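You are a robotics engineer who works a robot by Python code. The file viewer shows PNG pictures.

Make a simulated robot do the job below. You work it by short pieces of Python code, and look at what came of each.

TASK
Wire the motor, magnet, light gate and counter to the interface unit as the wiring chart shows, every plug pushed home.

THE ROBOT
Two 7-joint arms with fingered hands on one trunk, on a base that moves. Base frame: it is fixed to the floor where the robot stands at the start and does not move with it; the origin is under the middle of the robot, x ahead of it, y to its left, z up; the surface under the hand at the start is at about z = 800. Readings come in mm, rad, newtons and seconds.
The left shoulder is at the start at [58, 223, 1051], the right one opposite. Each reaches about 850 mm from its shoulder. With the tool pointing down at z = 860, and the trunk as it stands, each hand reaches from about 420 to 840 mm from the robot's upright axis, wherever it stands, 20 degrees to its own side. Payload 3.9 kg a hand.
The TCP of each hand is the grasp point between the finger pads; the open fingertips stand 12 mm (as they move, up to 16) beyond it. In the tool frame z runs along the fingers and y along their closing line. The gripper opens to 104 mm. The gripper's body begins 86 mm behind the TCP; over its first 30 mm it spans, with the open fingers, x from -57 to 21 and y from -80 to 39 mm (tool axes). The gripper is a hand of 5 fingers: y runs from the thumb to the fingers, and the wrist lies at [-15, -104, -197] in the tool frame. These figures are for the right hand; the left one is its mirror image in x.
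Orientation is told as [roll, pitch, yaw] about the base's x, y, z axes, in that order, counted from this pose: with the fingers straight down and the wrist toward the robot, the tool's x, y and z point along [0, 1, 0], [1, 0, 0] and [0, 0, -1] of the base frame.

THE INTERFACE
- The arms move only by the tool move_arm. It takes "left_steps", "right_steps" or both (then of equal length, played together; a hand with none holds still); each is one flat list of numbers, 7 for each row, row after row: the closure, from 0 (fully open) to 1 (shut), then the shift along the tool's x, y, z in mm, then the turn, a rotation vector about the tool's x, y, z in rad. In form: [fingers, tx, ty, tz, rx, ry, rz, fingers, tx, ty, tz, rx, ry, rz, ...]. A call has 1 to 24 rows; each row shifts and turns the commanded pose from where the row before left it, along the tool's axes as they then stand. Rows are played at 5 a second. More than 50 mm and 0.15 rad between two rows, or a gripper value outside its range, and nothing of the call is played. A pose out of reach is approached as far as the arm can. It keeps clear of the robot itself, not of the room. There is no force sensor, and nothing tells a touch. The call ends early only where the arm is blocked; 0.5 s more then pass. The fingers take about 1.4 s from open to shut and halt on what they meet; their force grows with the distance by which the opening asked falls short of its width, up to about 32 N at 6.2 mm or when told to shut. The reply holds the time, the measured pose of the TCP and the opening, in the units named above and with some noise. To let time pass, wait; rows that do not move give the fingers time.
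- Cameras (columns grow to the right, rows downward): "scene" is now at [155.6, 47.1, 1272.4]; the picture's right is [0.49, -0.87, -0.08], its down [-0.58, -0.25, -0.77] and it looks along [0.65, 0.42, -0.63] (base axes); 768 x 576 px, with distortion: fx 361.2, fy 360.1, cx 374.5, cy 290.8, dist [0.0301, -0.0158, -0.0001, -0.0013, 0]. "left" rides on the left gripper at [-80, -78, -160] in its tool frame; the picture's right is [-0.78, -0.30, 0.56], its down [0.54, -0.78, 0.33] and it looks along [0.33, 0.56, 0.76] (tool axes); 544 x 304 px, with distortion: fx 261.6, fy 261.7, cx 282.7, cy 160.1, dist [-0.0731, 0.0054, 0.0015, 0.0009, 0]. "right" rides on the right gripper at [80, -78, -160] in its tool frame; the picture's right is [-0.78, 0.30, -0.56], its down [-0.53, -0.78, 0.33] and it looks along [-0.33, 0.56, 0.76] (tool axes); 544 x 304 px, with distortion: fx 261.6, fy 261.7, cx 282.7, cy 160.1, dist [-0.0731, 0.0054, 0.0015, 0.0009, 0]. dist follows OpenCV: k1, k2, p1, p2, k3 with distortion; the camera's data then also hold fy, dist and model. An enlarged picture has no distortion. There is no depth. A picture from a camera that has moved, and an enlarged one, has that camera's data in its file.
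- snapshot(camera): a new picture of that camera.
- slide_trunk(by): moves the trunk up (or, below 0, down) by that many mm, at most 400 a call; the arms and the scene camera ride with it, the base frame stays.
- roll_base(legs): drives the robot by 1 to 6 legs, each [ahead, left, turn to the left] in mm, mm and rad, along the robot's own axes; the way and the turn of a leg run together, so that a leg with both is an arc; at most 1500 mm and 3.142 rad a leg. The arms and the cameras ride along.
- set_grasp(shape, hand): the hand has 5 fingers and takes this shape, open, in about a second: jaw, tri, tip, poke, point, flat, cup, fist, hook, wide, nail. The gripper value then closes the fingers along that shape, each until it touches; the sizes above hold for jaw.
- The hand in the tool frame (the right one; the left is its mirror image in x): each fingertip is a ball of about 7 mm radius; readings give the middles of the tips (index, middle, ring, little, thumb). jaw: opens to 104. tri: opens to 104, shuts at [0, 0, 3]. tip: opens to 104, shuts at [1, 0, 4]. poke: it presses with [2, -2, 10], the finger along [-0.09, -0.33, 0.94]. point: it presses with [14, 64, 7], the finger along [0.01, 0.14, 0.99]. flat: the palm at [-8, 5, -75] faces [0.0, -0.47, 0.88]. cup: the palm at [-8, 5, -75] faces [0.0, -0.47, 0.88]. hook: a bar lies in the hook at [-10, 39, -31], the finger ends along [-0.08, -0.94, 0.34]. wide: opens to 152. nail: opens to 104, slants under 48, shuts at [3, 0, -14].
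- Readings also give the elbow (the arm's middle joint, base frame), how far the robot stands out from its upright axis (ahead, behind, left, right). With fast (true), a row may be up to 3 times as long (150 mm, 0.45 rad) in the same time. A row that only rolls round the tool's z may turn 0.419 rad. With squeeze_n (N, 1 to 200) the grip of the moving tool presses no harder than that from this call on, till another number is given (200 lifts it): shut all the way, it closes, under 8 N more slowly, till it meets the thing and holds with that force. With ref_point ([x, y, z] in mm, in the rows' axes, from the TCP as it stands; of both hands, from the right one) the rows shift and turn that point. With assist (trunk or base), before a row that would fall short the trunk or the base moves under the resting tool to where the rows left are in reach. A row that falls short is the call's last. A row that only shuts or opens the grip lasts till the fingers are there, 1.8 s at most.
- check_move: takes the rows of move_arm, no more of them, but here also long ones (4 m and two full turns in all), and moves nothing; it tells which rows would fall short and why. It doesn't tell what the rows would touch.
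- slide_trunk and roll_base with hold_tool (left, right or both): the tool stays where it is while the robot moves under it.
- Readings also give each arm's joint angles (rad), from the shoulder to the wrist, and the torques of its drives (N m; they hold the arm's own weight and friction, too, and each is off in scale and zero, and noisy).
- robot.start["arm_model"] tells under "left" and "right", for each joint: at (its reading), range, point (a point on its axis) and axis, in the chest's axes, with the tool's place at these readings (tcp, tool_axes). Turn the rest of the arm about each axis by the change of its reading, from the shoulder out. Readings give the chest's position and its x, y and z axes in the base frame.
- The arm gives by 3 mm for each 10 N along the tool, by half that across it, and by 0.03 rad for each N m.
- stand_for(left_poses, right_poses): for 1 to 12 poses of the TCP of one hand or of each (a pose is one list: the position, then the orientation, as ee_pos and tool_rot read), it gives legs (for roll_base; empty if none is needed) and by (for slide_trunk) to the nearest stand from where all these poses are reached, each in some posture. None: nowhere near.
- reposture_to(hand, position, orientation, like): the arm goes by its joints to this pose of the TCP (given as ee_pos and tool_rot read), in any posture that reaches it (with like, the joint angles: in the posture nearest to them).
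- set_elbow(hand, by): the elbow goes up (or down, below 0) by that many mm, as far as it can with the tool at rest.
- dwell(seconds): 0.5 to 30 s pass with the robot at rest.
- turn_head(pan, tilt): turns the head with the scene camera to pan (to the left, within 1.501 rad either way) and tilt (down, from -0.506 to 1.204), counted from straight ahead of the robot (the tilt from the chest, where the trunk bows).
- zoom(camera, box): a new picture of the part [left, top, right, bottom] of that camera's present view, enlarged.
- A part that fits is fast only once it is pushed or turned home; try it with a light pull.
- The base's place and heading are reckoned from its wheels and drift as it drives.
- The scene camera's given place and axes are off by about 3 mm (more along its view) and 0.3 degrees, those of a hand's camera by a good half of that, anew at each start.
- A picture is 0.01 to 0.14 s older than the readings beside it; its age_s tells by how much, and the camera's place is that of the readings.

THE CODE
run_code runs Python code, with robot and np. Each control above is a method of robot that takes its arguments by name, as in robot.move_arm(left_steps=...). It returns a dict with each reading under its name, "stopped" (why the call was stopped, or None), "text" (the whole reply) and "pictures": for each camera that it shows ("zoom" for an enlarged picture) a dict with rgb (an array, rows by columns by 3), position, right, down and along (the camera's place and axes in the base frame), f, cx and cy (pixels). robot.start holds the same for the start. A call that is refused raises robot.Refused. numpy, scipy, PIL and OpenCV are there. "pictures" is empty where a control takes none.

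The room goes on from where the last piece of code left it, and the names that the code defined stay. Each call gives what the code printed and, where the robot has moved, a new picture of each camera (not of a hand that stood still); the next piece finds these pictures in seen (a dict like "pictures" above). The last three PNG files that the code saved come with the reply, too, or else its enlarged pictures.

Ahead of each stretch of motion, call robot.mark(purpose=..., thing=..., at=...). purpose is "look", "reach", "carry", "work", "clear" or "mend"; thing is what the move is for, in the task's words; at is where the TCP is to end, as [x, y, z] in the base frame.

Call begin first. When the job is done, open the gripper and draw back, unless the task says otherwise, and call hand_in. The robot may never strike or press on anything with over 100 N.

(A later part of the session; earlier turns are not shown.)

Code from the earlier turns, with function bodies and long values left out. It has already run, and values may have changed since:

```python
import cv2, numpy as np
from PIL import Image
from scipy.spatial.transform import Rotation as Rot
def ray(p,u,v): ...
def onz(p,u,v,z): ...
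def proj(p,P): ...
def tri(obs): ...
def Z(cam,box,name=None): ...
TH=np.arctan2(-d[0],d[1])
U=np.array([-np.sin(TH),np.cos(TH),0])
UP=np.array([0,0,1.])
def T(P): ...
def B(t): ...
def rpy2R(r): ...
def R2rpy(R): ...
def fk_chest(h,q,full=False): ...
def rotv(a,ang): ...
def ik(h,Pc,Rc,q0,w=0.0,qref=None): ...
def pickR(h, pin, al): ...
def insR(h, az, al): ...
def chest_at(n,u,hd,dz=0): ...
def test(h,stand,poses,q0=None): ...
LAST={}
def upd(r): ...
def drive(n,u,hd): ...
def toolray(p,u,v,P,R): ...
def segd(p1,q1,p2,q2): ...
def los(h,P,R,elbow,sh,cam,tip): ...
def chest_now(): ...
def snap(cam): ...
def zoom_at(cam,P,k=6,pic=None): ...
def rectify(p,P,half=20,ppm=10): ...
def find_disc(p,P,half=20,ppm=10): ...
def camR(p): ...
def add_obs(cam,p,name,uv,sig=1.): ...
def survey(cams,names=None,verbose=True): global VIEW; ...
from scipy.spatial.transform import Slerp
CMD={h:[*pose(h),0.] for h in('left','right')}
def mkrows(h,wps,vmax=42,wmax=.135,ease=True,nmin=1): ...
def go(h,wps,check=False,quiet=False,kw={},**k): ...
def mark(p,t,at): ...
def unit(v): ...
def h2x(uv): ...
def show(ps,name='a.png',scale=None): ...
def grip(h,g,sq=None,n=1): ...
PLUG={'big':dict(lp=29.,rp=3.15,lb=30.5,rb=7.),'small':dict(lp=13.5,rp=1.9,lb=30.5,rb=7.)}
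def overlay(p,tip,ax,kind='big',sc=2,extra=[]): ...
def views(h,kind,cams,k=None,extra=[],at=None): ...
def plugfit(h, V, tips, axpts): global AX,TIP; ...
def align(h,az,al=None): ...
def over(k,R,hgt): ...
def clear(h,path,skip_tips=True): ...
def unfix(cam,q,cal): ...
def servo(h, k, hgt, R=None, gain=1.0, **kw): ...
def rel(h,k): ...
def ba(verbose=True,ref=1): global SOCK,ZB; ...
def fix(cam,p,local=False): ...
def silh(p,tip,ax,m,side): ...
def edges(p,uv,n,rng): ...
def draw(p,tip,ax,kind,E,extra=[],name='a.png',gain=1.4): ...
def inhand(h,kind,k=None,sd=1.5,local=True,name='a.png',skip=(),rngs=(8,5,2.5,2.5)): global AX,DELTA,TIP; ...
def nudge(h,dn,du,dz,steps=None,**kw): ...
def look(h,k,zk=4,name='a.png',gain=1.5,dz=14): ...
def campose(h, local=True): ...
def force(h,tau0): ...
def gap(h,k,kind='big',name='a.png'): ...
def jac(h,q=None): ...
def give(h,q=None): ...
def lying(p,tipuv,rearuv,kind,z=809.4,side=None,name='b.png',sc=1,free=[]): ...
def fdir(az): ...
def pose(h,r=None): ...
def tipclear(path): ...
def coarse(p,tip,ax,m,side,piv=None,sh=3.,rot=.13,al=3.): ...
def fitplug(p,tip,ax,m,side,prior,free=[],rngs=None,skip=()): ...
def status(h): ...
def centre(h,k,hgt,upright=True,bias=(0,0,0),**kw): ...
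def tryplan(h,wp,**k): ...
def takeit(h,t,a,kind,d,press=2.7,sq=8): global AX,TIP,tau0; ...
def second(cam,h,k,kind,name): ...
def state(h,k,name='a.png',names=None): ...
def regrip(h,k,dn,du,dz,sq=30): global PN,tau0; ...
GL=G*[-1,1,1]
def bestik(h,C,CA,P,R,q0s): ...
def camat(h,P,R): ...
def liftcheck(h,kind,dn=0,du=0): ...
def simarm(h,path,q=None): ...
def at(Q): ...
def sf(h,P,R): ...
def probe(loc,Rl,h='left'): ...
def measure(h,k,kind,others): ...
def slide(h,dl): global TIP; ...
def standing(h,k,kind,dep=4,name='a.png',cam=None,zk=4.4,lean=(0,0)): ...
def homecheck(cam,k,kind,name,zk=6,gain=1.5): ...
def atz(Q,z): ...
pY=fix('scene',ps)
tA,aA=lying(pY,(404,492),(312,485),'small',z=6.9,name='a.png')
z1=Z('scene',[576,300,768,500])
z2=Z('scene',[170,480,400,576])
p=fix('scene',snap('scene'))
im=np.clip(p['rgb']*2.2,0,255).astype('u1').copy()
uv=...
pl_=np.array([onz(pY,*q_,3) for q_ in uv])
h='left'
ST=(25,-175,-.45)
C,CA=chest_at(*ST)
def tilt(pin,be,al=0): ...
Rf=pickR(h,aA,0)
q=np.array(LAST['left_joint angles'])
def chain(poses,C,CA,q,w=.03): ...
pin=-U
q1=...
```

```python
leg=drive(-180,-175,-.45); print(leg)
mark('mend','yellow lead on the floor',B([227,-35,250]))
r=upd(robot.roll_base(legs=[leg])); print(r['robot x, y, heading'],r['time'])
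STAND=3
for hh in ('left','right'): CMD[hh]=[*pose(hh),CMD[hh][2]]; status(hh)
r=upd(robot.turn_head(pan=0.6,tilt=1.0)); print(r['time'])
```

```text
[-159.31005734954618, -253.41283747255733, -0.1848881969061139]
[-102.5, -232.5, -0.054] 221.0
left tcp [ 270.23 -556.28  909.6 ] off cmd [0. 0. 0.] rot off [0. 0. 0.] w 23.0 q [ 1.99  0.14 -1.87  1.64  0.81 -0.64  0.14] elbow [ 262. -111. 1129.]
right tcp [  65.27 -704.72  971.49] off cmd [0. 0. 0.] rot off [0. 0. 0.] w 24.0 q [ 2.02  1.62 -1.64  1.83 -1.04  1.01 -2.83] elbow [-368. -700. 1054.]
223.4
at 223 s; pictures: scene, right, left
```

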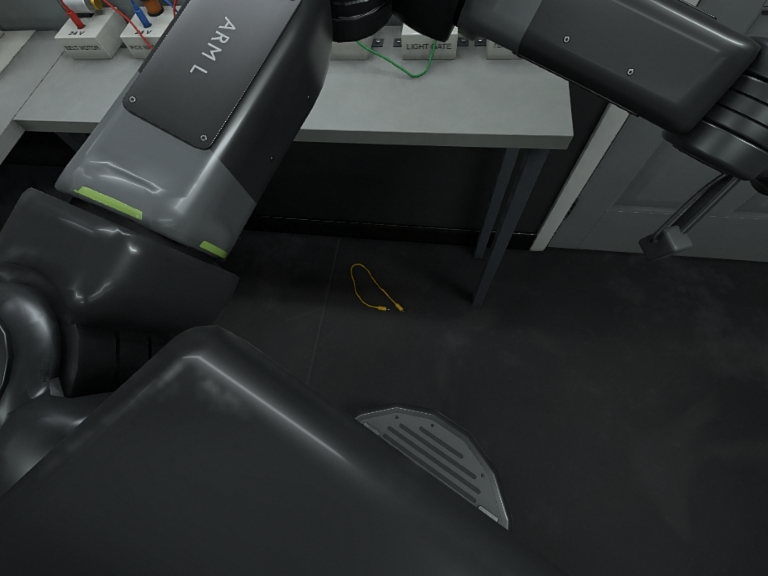

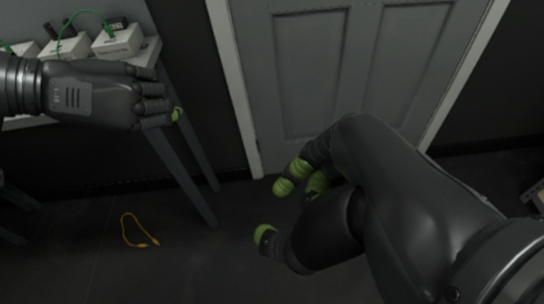

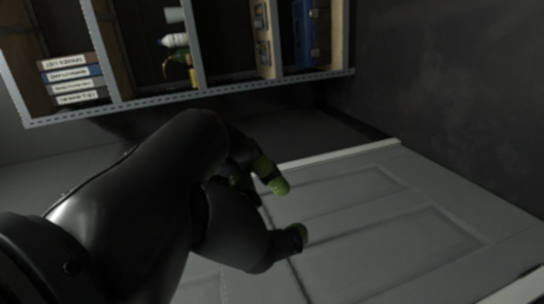

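```python
h='left'; P,R,g=CMD[h]
Rf=pickR(h,unit(aA*[1,1,0]),0); S=Slerp([0,1],Rot.from_matrix([R,Rf]))
wp=[(B([330,-370,730]),S(.35).as_matrix(),.72),(B([310,-150,480]),S(.8).as_matrix(),.72),(B([227,-35,320]),Rf,.72)]
ok=tryplan(h,wp,vmax=48)
if ok:
    mark('mend','yellow lead on the floor',wp[-1][0])
    go(h,wp,vmax=48)
```

```text
19 rows (79.6, 8, 7, (445, 740, -402, 640, 0, 802.4)) 
left tcp [229.61 -33.31 319.14] off cmd [ 2.61  1.69 -0.86] rot off [ 1. -2. -1.] w 26.9 q [ 0.45  0.62 -1.61  1.09 -0.46 -0.79  2.36] elbow [114. 124. 785.]
at 229 s; pictures: scene, left
```

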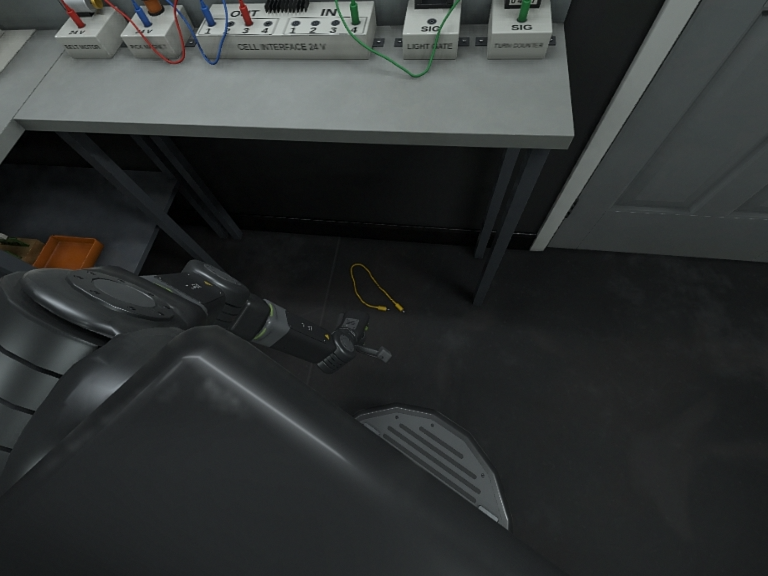

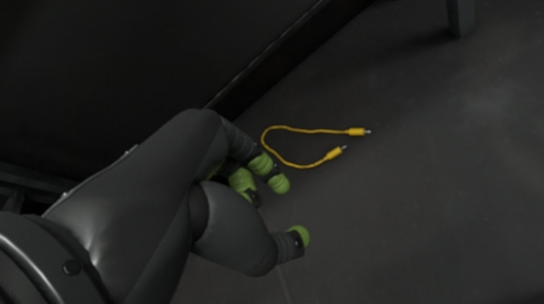

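```python
print(LAST['trunk travel left (down, up)'])
dn_=LAST['trunk travel left (down, up)'][0]
mark('mend','yellow lead on the floor',CMD['left'][0]+UP*dn_)
t0=LAST['time']; r=upd(robot.slide_trunk(by=float(dn_))); print(r['time']-t0,r['trunk travel left (down, up)'],r['chest position'],r['chest axes'],r['stands out'])
for hh in ('left','right'): CMD[hh]=[*pose(hh),CMD[hh][2]]; status(hh)
C,CA=chest_now(); print('shoulder',T(C+CA@np.array([38.9,221,.9])))
```

```text
[-178.0, 213.0]
2.8000000000000114 [0.0, 391.0] [18.3, -238.8, 845.6] [[0.8581, -0.0417, -0.5118], [0.0492, 0.9988, 0.001], [0.5112, -0.026, 0.8591]] [498.0, 467.0, 450.0, 595.0]
left tcp [229.83 -34.02 141.23] off cmd [0. 0. 0.] rot off [0. 0. 0.] w 26.9 q [ 0.02  0.51 -0.47  1.49 -0.76 -0.61  1.68] elbow [  5. 151. 562.]
right tcp [  64.64 -703.27  794.77] off cmd [0. 0. 0.] rot off [0. 0. 0.] w 24.0 q [ 1.66  1.97 -0.88  2.03 -0.74  1.   -2.93] elbow [-366. -678.  884.]
shoulder [ 50.27 -42.8  826.69]
at 231 s; pictures: scene, right, left
```

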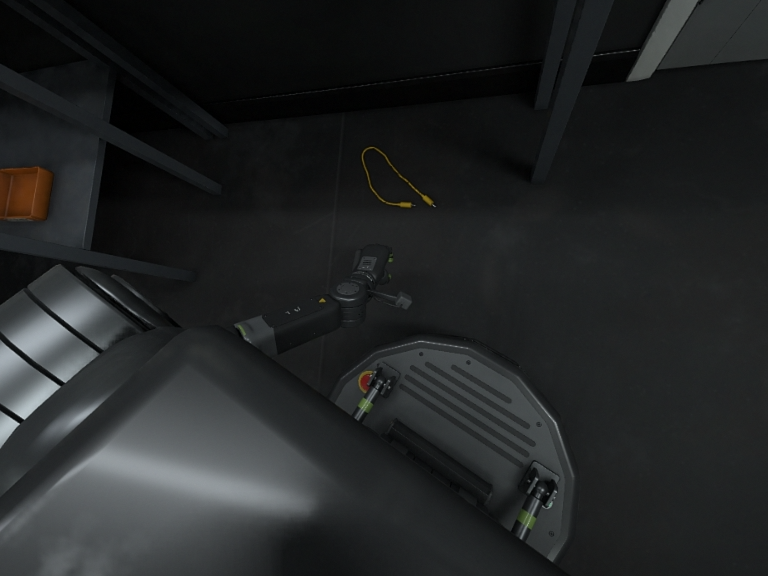

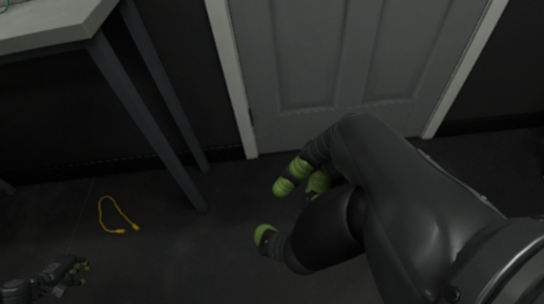

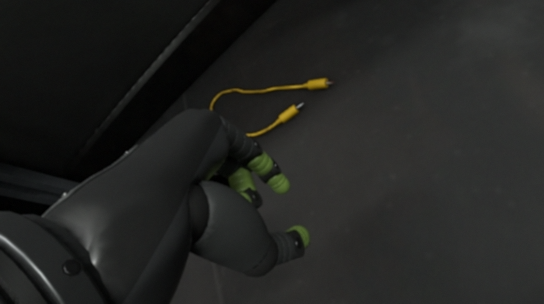

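```python
h='left'; P,R,g=CMD[h]
def reach(Pt,Rt,h='left'):
    P,R,g=CMD[h]
    t=robot.check_move(**{h+'_steps':[float(g),*map(float,R.T@(Pt-P)),*map(float,Rot.from_matrix(R.T@Rt).as_rotvec())]})['text'].split('\n')[0]
    return t
pin=unit(aA*[1,1,0])
for al in (0,20,30,40):
    for (n_,u_) in [(160,-35),(200,-35),(230,-35),(200,-120),(160,-160),(200,-200)]:
        Rt=pickR(h,pin,np.radians(al)); Pt=B([n_,u_,5.5])-Rt@GL
        print(al,n_,u_,reach(Pt,Rt)[:230])
```

```text
0 160 -35 left hand would fall short: row 1 (row 1: the arm would meet the robot's body; short by 42.0 mm and 0.0 rad; no clear posture reaches the last pose from here; with assist the robot looks for a place from which the rows are in reac
0 200 -35 every row is in reach
0 230 -35 every row is in reach
0 200 -120 left hand would fall short: row 1 (row 1: the arm would meet the robot's body; short by 46.0 mm and 0.0 rad; no clear posture reaches the last pose from here; with assist the robot looks for a place from which the rows are in reac
0 160 -160 left hand would fall short: row 1 (row 1: the arm would meet the robot's body; short by 102.0 mm and 0.0 rad; no clear posture reaches the last pose from here; with assist the robot looks for a place from which the rows are in rea
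0 200 -200 left hand would fall short: row 1 (row 1: the arm would meet the robot's body; short by 95.0 mm and 0.0 rad; no clear posture reaches the last pose from here; with assist the robot looks for a place from which the rows are in reac
20 160 -35 left hand would fall short: row 1 (row 1: the arm is stretched; short by 10.0 mm and 0.017 rad; no clear posture reaches the last pose from here; with assist the robot looks for a place from which the rows are in reach)
20 200 -35 left hand would fall short: row 1 (row 1: joint 4 at its end (1 is at the shoulder); short by 11.0 mm and 0.017 rad; no clear posture reaches the last pose from here; with assist the robot looks for a place from which the rows are
20 230 -35 left hand would fall short: row 1 (row 1: the arm is stretched; short by 15.0 mm and 0.035 rad; no clear posture reaches the last pose from here; with assist the robot looks for a place from which the rows are in reach)
20 200 -120 left hand would fall short: row 1 (row 1: the arm is stretched; short by 7.0 mm and 0.017 rad; no clear posture reaches the last pose from here; with assist the robot looks for a place from which the rows are in reach)
20 160 -160 left hand would fall short: row 1 (row 1: the arm would meet the robot's body; short by 88.0 mm and 0.157 rad; no clear posture reaches the last pose from here; with assist the robot looks for a place from which the rows are in re
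20 200 -200 left hand would fall short: row 1 (row 1: the arm would meet the robot's body; short by 67.0 mm and 0.105 rad; no clear posture reaches the last pose from here; with assist the robot looks for a place from which the rows are in re
30 160 -35 left hand would fall short: row 1 (row 1: the arm is stretched; short by 25.0 mm and 0.087 rad; no clear posture reaches the last pose from here; with assist the robot looks for a place from which the rows are in reach)
30 200 -35 left hand would fall short: row 1 (row 1: joint 4 at its end (1 is at the shoulder); short by 25.0 mm and 0.087 rad; no clear posture reaches the last pose from here; with assist the robot looks for a place from which the rows are
30 230 -35 left hand would fall short: row 1 (row 1: the arm is stretched; short by 26.0 mm and 0.105 rad; no clear posture reaches the last pose from here; with assist the robot looks for a place from which the rows are in reach)
30 200 -120 left hand would fall short: row 1 (row 1: the arm is stretched; short by 21.0 mm and 0.07 rad; no clear posture reaches the last pose from here; with assist the robot looks for a place from which the rows are in reach)
30 160 -160 left hand would fall short: row 1 (row 1: joint 7 at its end (1 is at the shoulder); short by 69.0 mm and 0.192 rad; no clear posture reaches the last pose from here; with assist the robot looks for a place from which the rows are
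30 200 -200 left hand would fall short: row 1 (row 1: joint 7 at its end (1 is at the shoulder); short by 66.0 mm and 0.157 rad; no clear posture reaches the last pose from here; with assist the robot looks for a place from which the rows are
40 160 -35 left hand would fall short: row 1 (row 1: the arm is stretched; short by 39.0 mm and 0.175 rad; no clear posture reaches the last pose from here; with assist the robot looks for a place from which the rows are in reach)
40 200 -35 left hand would fall short: row 1 (row 1: the arm is stretched; short by 37.0 mm and 0.192 rad; no clear posture reaches the last pose from here; with assist the robot looks for a place from which the rows are in reach)
40 230 -35 left hand would fall short: row 1 (row 1: the arm is stretched; short by 38.0 mm and 0.192 rad; no clear posture reaches the last pose from here; with assist the robot looks for a place from which the rows are in reach)
40 200 -120 left hand would fall short: row 1 (row 1: the arm is stretched; short by 36.0 mm and 0.157 rad; no clear posture reaches the last pose from here; with assist the robot looks for a place from which the rows are in reach)
40 160 -160 left hand would fall short: row 1 (row 1: the arm would meet the robot's body; short by 48.0 mm and 0.175 rad; no clear posture reaches the last pose from here; with assist the robot looks for a place from which the rows are in re
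40 200 -200 left hand would fall short: row 1 (row 1: the arm is stretched; short by 47.0 mm and 0.14 rad; no clear posture reaches the last pose from here; with assist the robot looks for a place from which the rows are in reach)
at 231 s; pictures: scene
```

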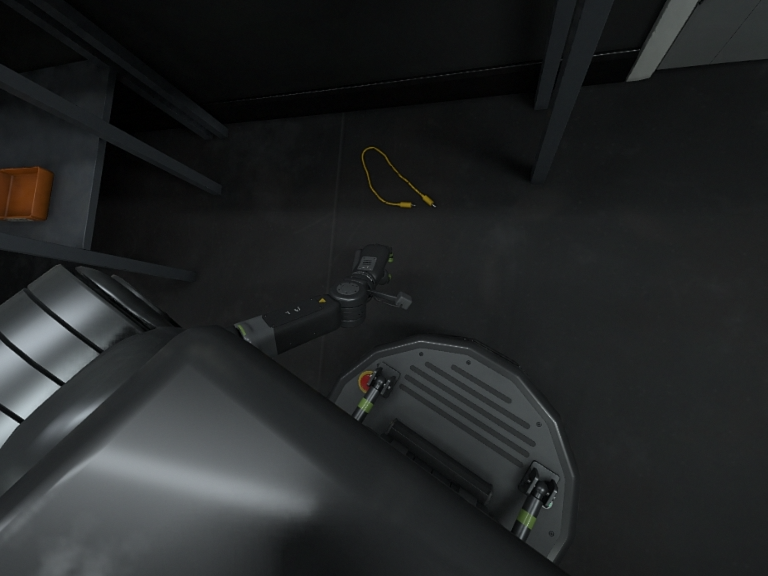

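```python
def lowest(n_,u_,Rt):
    lo,hi=-30,30
    if 'every' not in reach(B([n_,u_,hi]),Rt): return None
    while hi-lo>1.1:
        m_=(lo+hi)/2
        if 'every' in reach(B([n_,u_,m_]),Rt): hi=m_
        else: lo=m_
    return round(hi,1),reach(B([n_,u_,lo-1]),Rt)[44:80]
for be,al in [(0,0),(0,-4),(-5,0),(-10,0)]:
    for (n_,u_) in [(190,0),(205,-35),(225,-35),(170,30)]:
        print(be,al,n_,u_,lowest(n_,u_,tilt(pin,np.radians(be),np.radians(al))))
```

```text
0 0 190 0 (-2.8, 'int 7 at its end (1 is at the should')
0 0 205 -35 (-3.8, 'int 7 at its end (1 is at the should')
0 0 225 -35 (-1.9, 'int 7 at its end (1 is at the should')
0 0 170 30 (0.9, 'int 7 at its end (1 is at the should')
0 -4 190 0 (-4.7, 'int 7 at its end (1 is at the should')
0 -4 205 -35 (-5.6, 'e arm is stretched; short by 5.0 mm ')
0 -4 225 -35 (-2.8, 'e arm is stretched; short by 5.0 mm ')
0 -4 170 30 (-1.9, 'int 7 at its end (1 is at the should')
-5 0 190 0 (-9.4, 'int 7 at its end (1 is at the should')
-5 0 205 -35 (-11.2, 'int 7 at its end (1 is at the should')
-5 0 225 -35 (-8.4, 'int 7 at its end (1 is at the should')
-5 0 170 30 (-8.4, 'int 7 at its end (1 is at the should')
-10 0 190 0 (-15.0, 'int 7 at its end (1 is at the should')
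-10 0 205 -35 (-15.9, 'e arm is stretched; short by 6.0 mm ')
-10 0 225 -35 (-12.2, 'e arm is stretched; short by 6.0 mm ')
-10 0 170 30 (-13.1, 'int 7 at its end (1 is at the should')
at 231 s; pictures: scene
```

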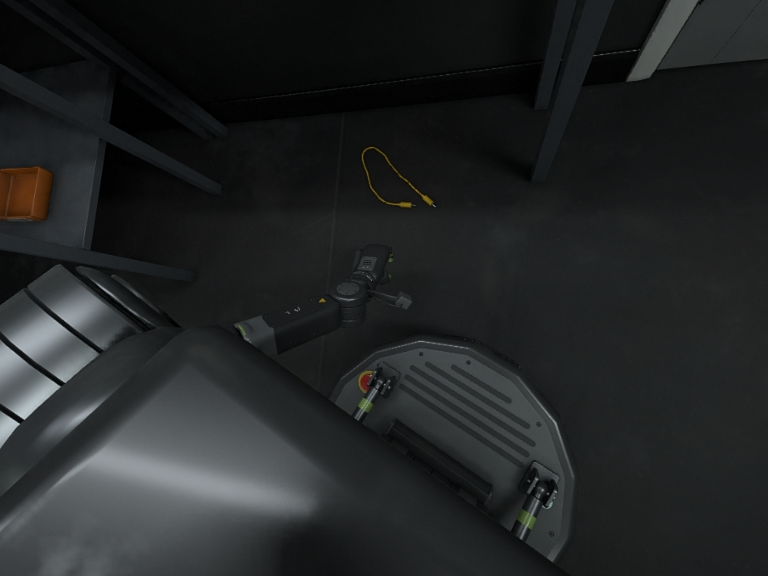

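```python
def floorfit(cam,t,a,k,name,z=6.9,gain=2.2,sz=.02):
    raw=zoom_at(cam,t-a*22,k=k); p=fix(cam,raw)
    im=p['rgb'].astype(float); msk=((im[...,0]-im[...,2])>25)&(im[...,0]>45)
    m2=cv2.erode(msk.astype('u1'),np.ones((2*int(p['f']*3.5/np.linalg.norm(t-p['position']))+1,)*2,'u1'))
    n_,lab,st_,cen_=cv2.connectedComponentsWithStats(m2); c0=proj(p,t-a*28.2)
    j=1+np.argmin(np.linalg.norm(cen_[1:]-c0,axis=1)+1e4*(st_[1:,4]<20)); c=onz(p,*cen_[j],z)
    t2,a2,m,info,E=fitplug(p,c+a*28.2,a,PLUG['small'],np.cross(UP,a),lambda t,a:[(t[2]-z)/sz,a[2]*1000])
    print(cam,'tip',T(t2),'dir',T(a2),info); draw(p,t2,a2,'small',E,name=name,gain=gain); return t2,a2
tS,aS=floorfit('scene',tA,aA,6,'a.png')
tL,aL=floorfit('left',tA,aA,5,'b.png')
```

```text
scene tip [431.28 -60.97   6.9 ] dir [-0.1 -1.   0. ] {0: (8, 0.7), 1: (10, 0.07), 2: (4, 0.56), 3: (5, 0.58), 4: (7, -0.54), 5: (4, -0.12)}
left tip [429.93 -61.22   6.9 ] dir [-0.11 -0.99  0.  ] {0: (8, 0.66), 1: (10, -0.03), 2: (4, 0.7), 3: (3, 0.63), 4: (6, -0.2), 5: (4, -0.04)}
at 231 s; pictures: a.png, b.png
```

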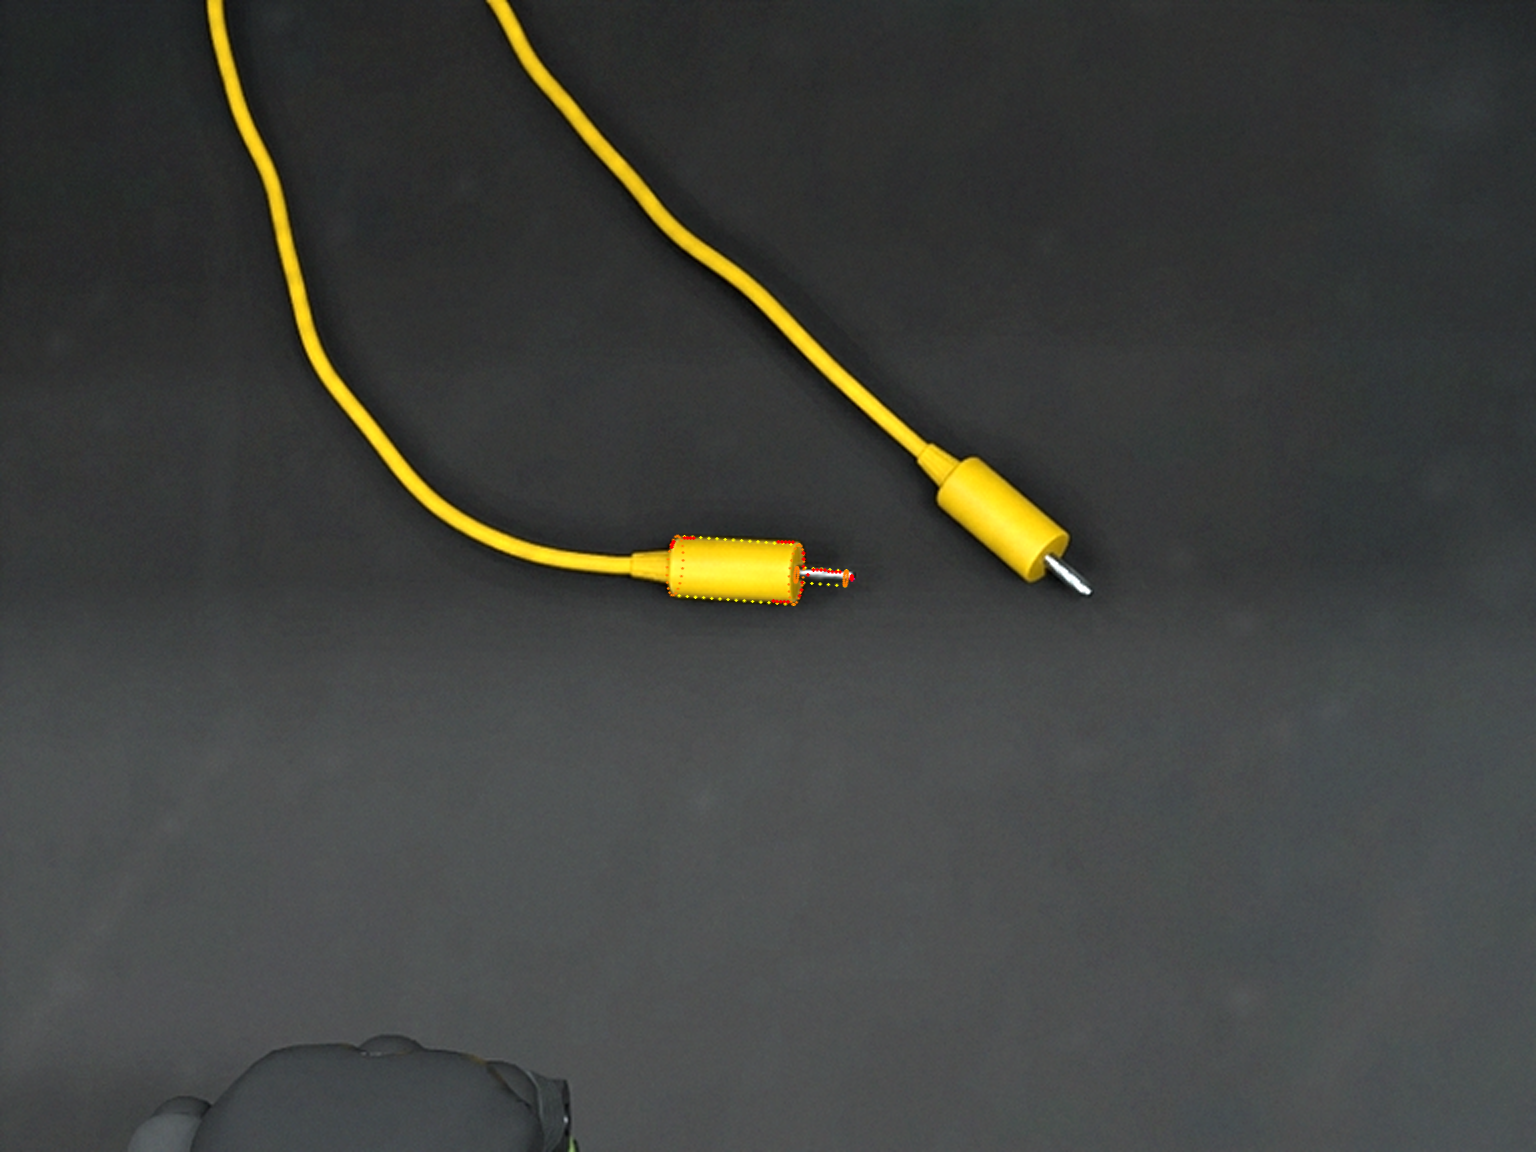

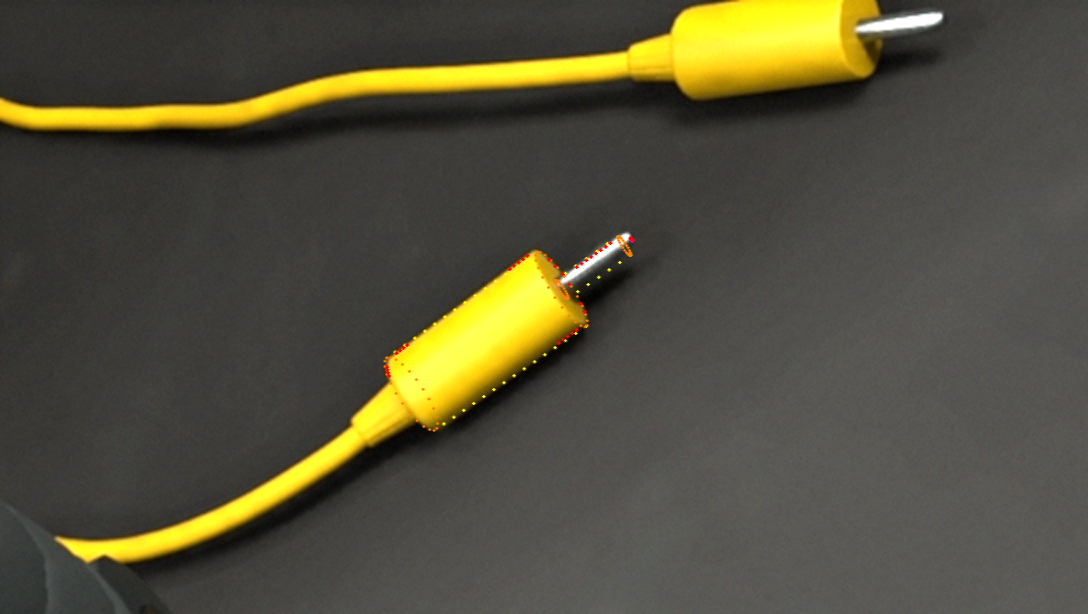

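```python
x,y,hd=LAST['robot x, y, heading']; c=T(np.array([x,y,0])); print(c,hd-TH)
tA,aA=(tS+tL)/2,unit((aS+aL)*[1,1,0])
leg=drive(c[0]+220,c[1]+2,hd-TH); print(leg)
mark('mend','yellow lead on the floor',CMD['left'][0]+B([220,2,0]))
t0=LAST['time']; r=upd(robot.roll_base(legs=[leg])); print(r['robot x, y, heading'],r['time']-t0)
STAND=4
for hh in ('left','right'): CMD[hh]=[*pose(hh),CMD[hh][2]]; status(hh)
tL,aL=floorfit('left',tA,aA,5,'b.png')
```

```text
[-185.41 -173.8     0.  ] -0.4561118030938861
[196.6288915973976, 98.69690465854977, 6.938893903907228e-18]
[94.9, -142.6, -0.051] 2.0
left tcp [443.35 -29.91 141.88] off cmd [0. 0. 0.] rot off [0. 0. 0.] w 26.9 q [ 0.02  0.51 -0.47  1.48 -0.76 -0.61  1.68] elbow [218. 155. 562.]
right tcp [ 277.57 -698.78  794.35] off cmd [0. 0. 0.] rot off [0. 0. 0.] w 24.0 q [ 1.66  1.97 -0.88  2.03 -0.74  1.   -2.93] elbow [-152. -674.  884.]
left tip [432.31 -60.2    6.9 ] dir [-0.05 -1.    0.  ] {0: (10, 2.05), 1: (10, -0.47), 2: (4, -0.95), 3: (4, 1.39), 4: (7, -0.75), 5: (4, -0.56)}
at 233 s; pictures: scene, right, left, b.png
```

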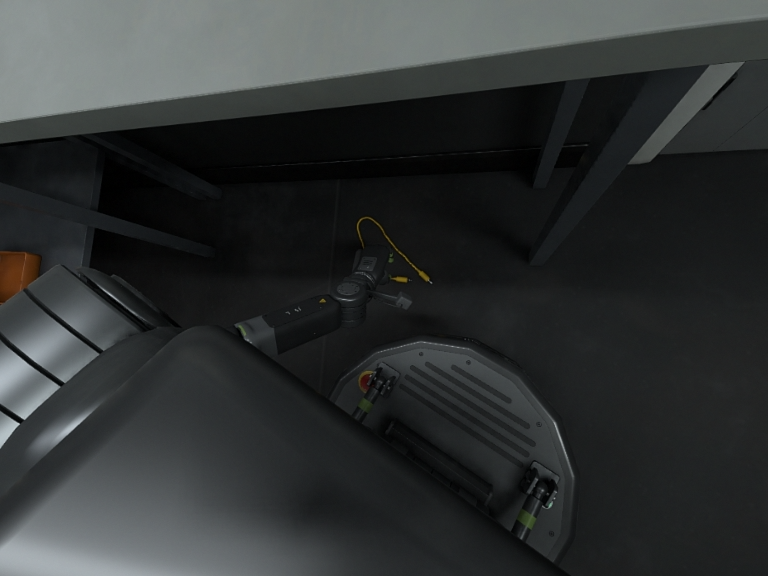

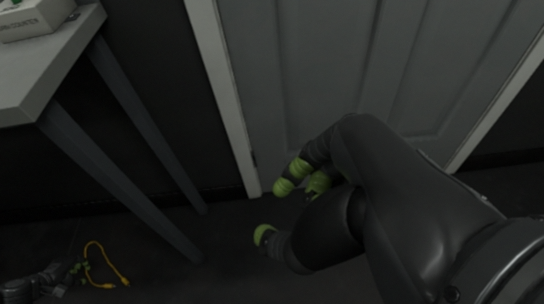

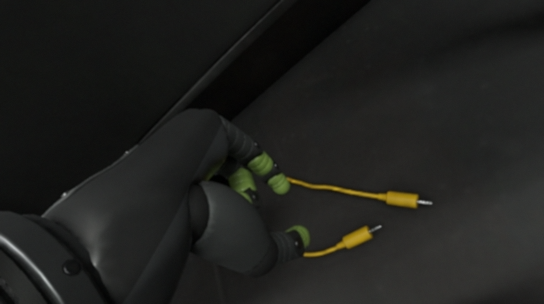

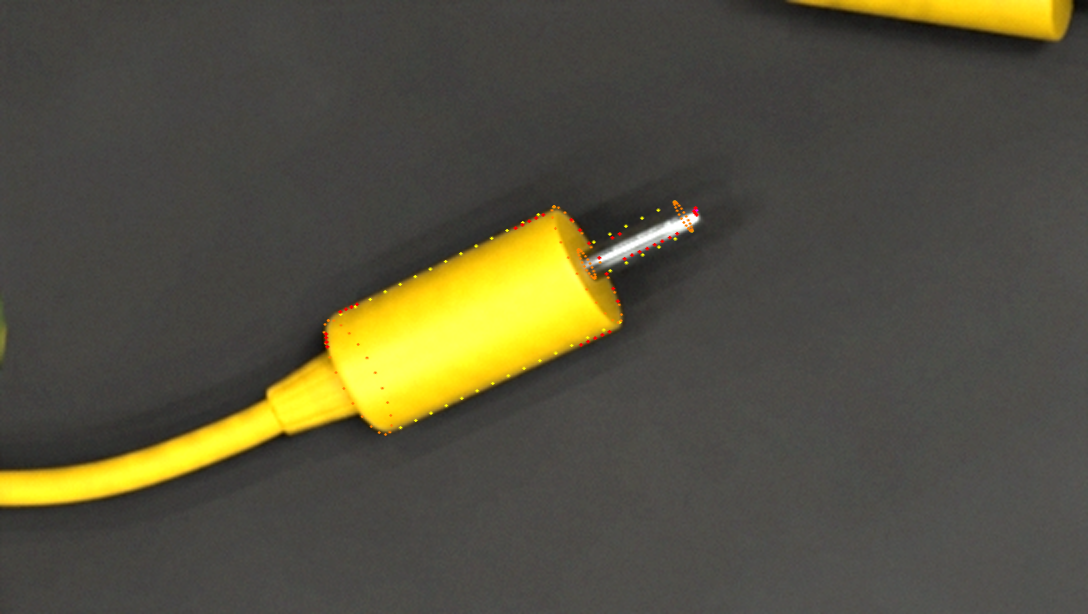

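```python
h='left'; P,R,g=CMD[h]
tA=tL; aA=unit(B([-.08,-1,0]))
Rf=pickR(h,aA,0); tgt=tA-aA*30-Rf@GL
wp=[(tgt+UP*60,Rf,.74),(tgt+UP*13,Rf,.74)]
if tryplan(h,wp,vmax=30):
    mark('mend','yellow plug on the floor',tgt)
    go(h,wp,vmax=30)
    P,R=pose(h); print('pinch',T(P+R@GL),LAST['left_fingertips'])
    tL,aL=floorfit('left',tA,aA,4.4,'b.png',gain=1.5,sz=3)
    print('grasp - pinch',T(tL-aL*30-(P+R@GL)))
    show([np.clip(zoom_at('scene',tA,k=6)['rgb']*2.2,0,255).astype('u1')],'a.png')
```

```text
5 rows (-33.0, 0, 8, (445, 740, -402, 640, 0, 802.4)) 
left tcp [434.36 -33.8   21.51] off cmd [-1.4  -4.12 -1.7 ] rot off [ 4. -1. -4.] w 26.4 q [ 0.35  0.26 -0.57  0.65 -1.61 -0.42  2.54] elbow [260.  50. 509.]
pinch [433.31 -34.4   18.2 ] [[-0.1, 20.9, 4.1], [8.9, -4.1, -47.2], [24.1, -7.4, -55.9], [35.9, -9.6, -62.2], [0.5, -21.2, 3.1]]
left tip [429.75 -62.32   8.34] dir [-0.07 -1.    0.  ] {0: (12, -0.19), 1: (10, -0.33), 2: (4, 0.01), 4: (6, 0.14), 5: (4, 0.27)}
grasp - pinch [-1.32  2.   -9.86]
at 235 s; pictures: scene, left, b.png, a.png
```

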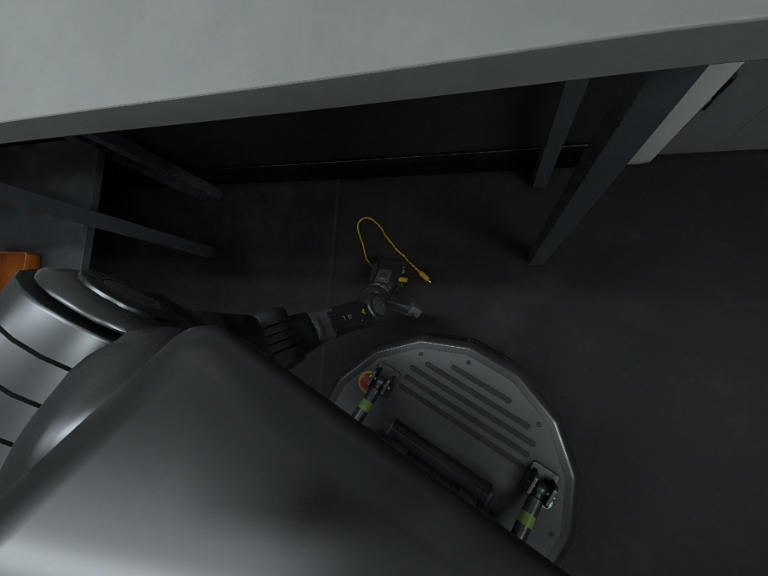

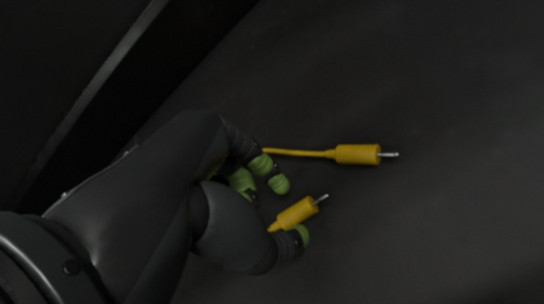

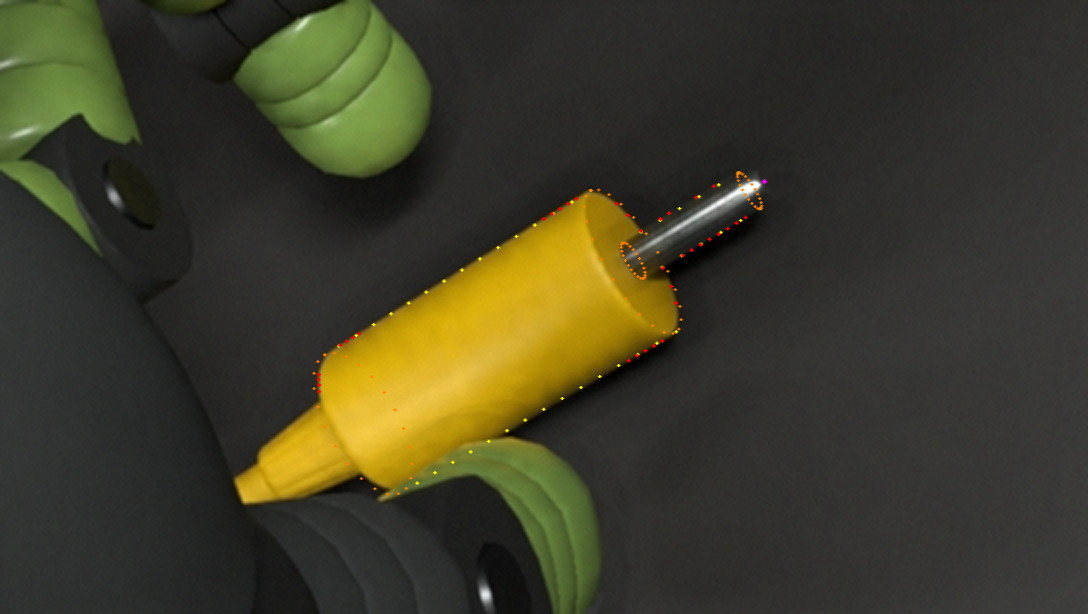

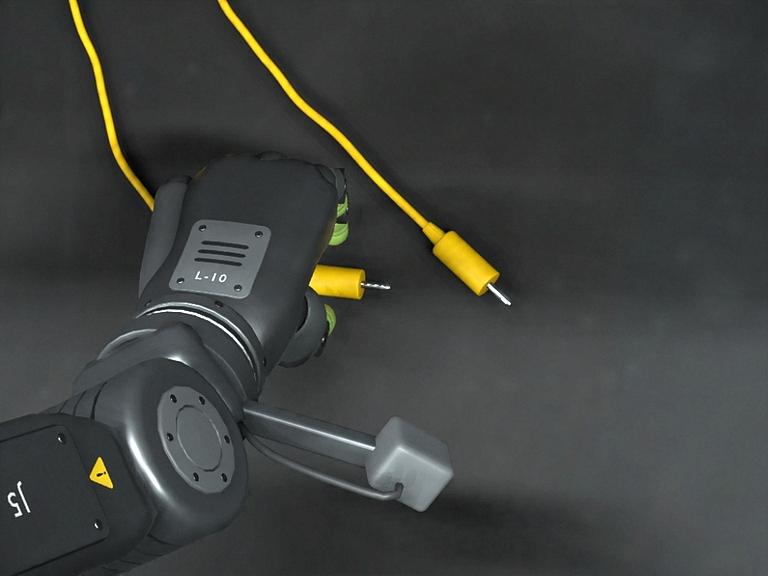

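```python
h='left'; P,R,g=CMD[h]; tau0=np.array(LAST[h+'_joint torques'])
go(h,[(P+B([-.8,2.0,-6]),R,.78),(P+B([-.8,2.2,-11.2]),R,.80)],vmax=5,ease=False)
P,R=pose(h); print('pinch',T(P+R@GL),LAST['left_fingertips'],'F',force(h,tau0))
tL,aL=floorfit('left',tL,aL,4.4,'b.png',gain=1.5,sz=3)
print('grasp - pinch',T(tL-aL*30-(P+R@GL)))
```

```text
left tcp [434.21 -28.93  11.1 ] off cmd [-0.74 -1.46 -0.9 ] rot off [ 4. -2. -3.] w 20.3 q [ 0.42  0.24 -0.67  0.5  -1.71 -0.45  2.74] elbow [275.  34. 503.]
pinch [433.17 -29.54   7.8 ] [[-0.5, 15.1, 3.6], [8.9, -4.1, -47.2], [25.4, -6.7, -55.4], [35.2, -7.9, -61.8], [0.0, -15.3, 1.6]] F [ 2.4   0.89 -8.14]
left tip [430.79 -61.26   8.15] dir [-0.07 -1.    0.  ] {0: (9, -0.1), 1: (10, -0.39), 2: (4, 0.08), 4: (5, 0.07), 5: (4, 0.22)}
grasp - pinch [-0.36 -1.79  0.35]
at 236 s; pictures: scene, left, b.png
```

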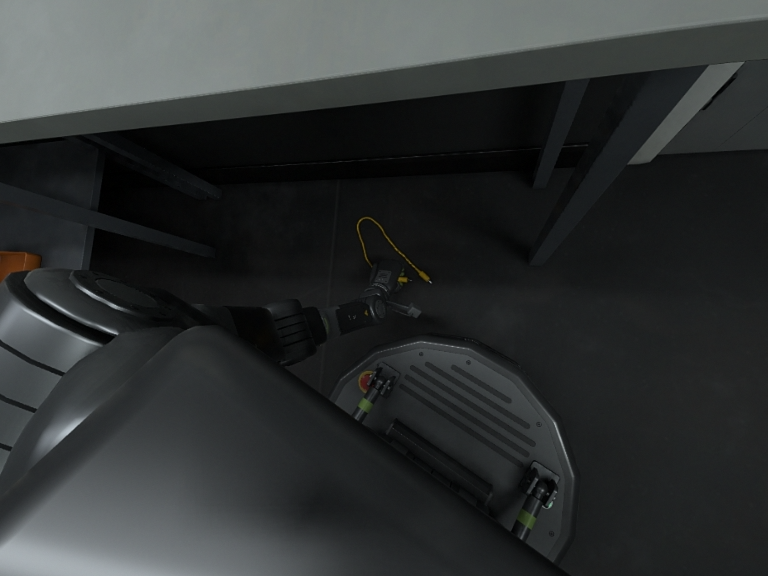

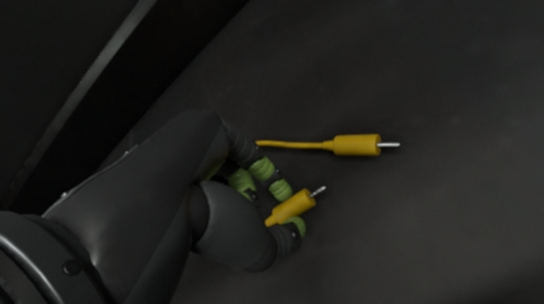

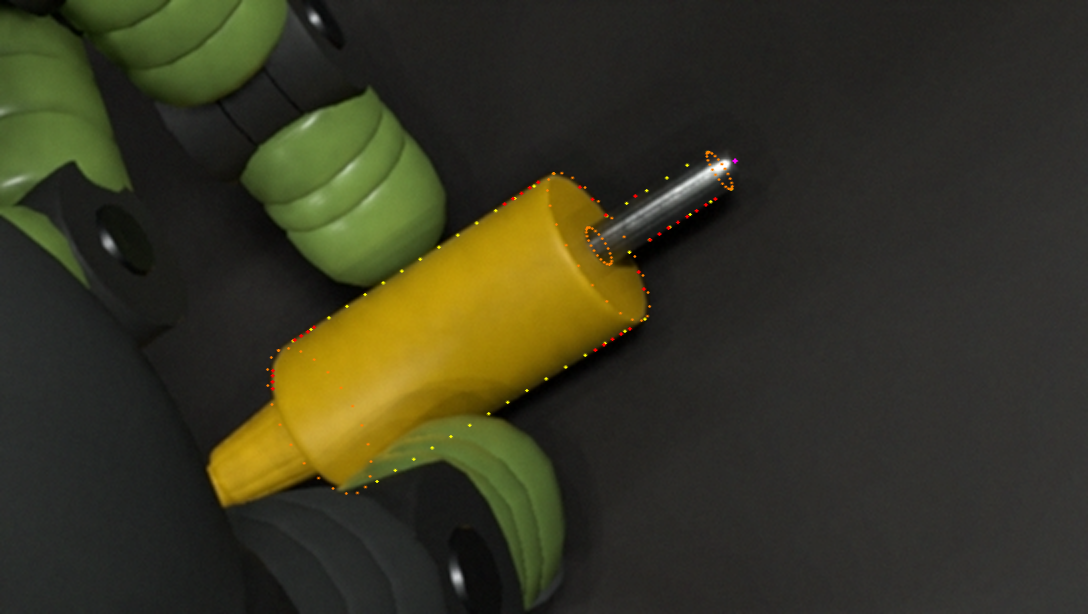

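```python
h='left'
grip(h,1.,7); status(h); print(LAST[h+'_fingertips'])
P,R=pose(h); TIP=R.T@(tL-P); AX=R.T@aL
inhand(h,'small',sd=3,name='b.png')
```

```text
left tcp [433.91 -29.1   12.98] off cmd [-1.05 -1.63  0.98] rot off [ 1.  2. -3.] w 1.8 q [ 0.41  0.25 -0.66  0.53 -1.7  -0.44  2.72] elbow [274.  37. 506.]
[[-0.6, 11.3, 4.9], [8.9, -4.1, -47.2], [25.4, -6.7, -55.4], [36.5, -7.3, -61.3], [-0.9, -15.0, 6.0]]
TIP [-33.04  -4.3    0.85] slant -5.0 side -2.5 tip to pinch 32.6 axis off pinch [ 0.2  -1.01 -1.75] {0: (10, -0.1), 1: (10, 0.25), 2: (4, -0.09), 3: (5, 0.4), 4: (6, -0.69), 5: (4, -0.34)}
at 237 s; pictures: scene, left, b.png
```

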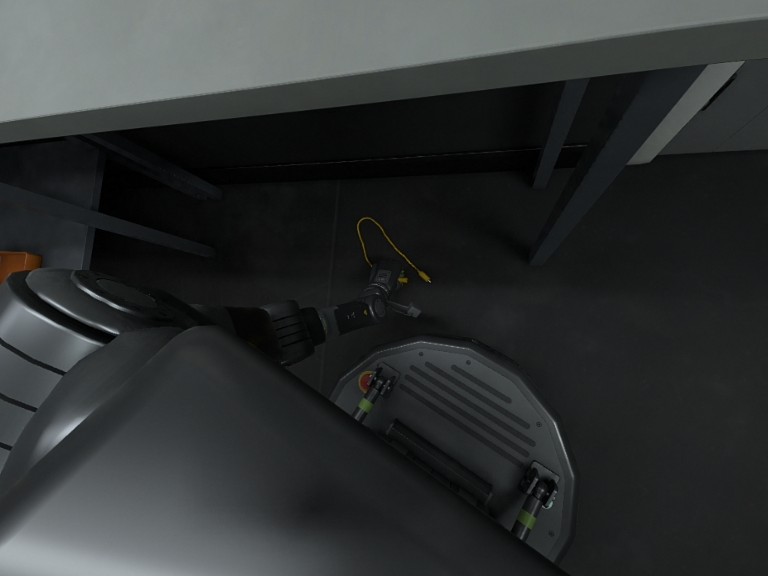

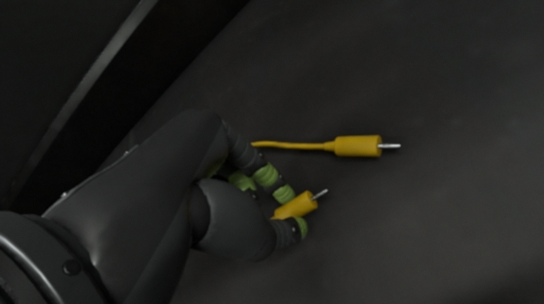

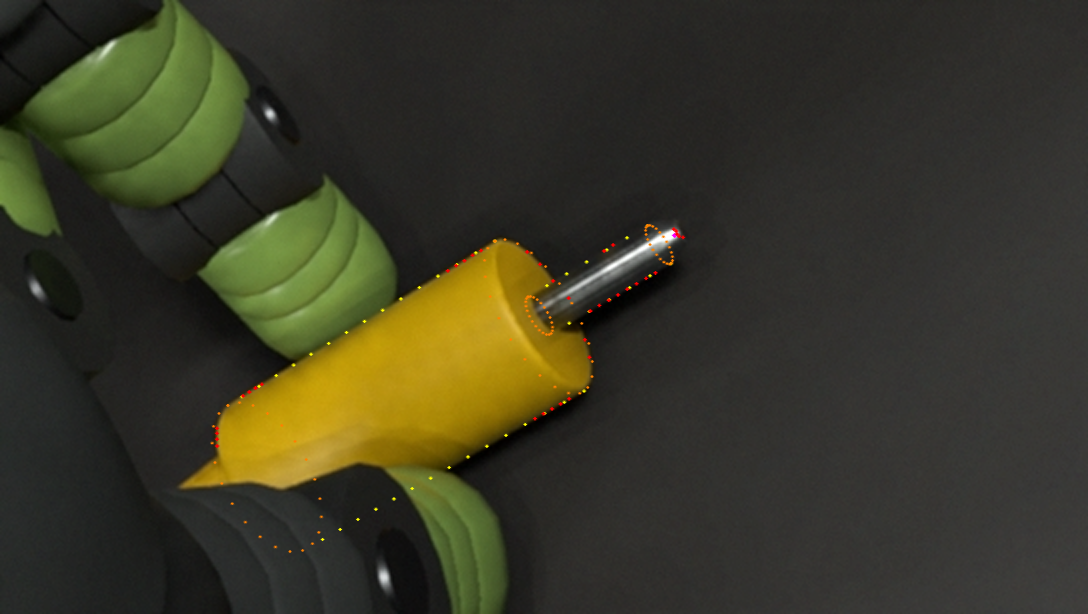

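```python
h='left'; P,R,g=CMD[h]
mark('mend','yellow lead up from the floor',P+UP*15)
go(h,[(P+UP*3,R,1),(P+UP*7,R,1),(P+UP*16,R,1)],vmax=4,ease=False,kw=dict(squeeze_n=5))
print(LAST[h+'_fingertips'])
inhand(h,'small',sd=3,name='b.png')
show([np.clip(zoom_at('scene',tA,k=6)['rgb']*2.2,0,255).astype('u1')],'a.png')
```

```text
left tcp [435.14 -27.7   28.45] off cmd [ 0.18 -0.23  0.45] rot off [ 5. -0. -3.] w 2.8 q [ 0.32  0.28 -0.55  0.71 -1.57 -0.41  2.48] elbow [254.  61. 512.]
[[-0.6, 11.3, 4.9], [8.6, -3.1, -55.9], [24.8, -6.1, -62.9], [36.3, -6.9, -68.9], [-0.5, -12.8, 4.1]]
TIP [-34.01  -5.7   -5.05] slant -8.8 side -3.7 tip to pinch 34.8 axis off pinch [ 0.83 -2.71 -4.22] {0: (8, 0.24), 1: (5, -1.32), 2: (4, -0.27), 3: (3, -0.1), 4: (6, 0.36), 5: (4, 0.3)}
at 238 s; pictures: scene, left, b.png, a.png
```

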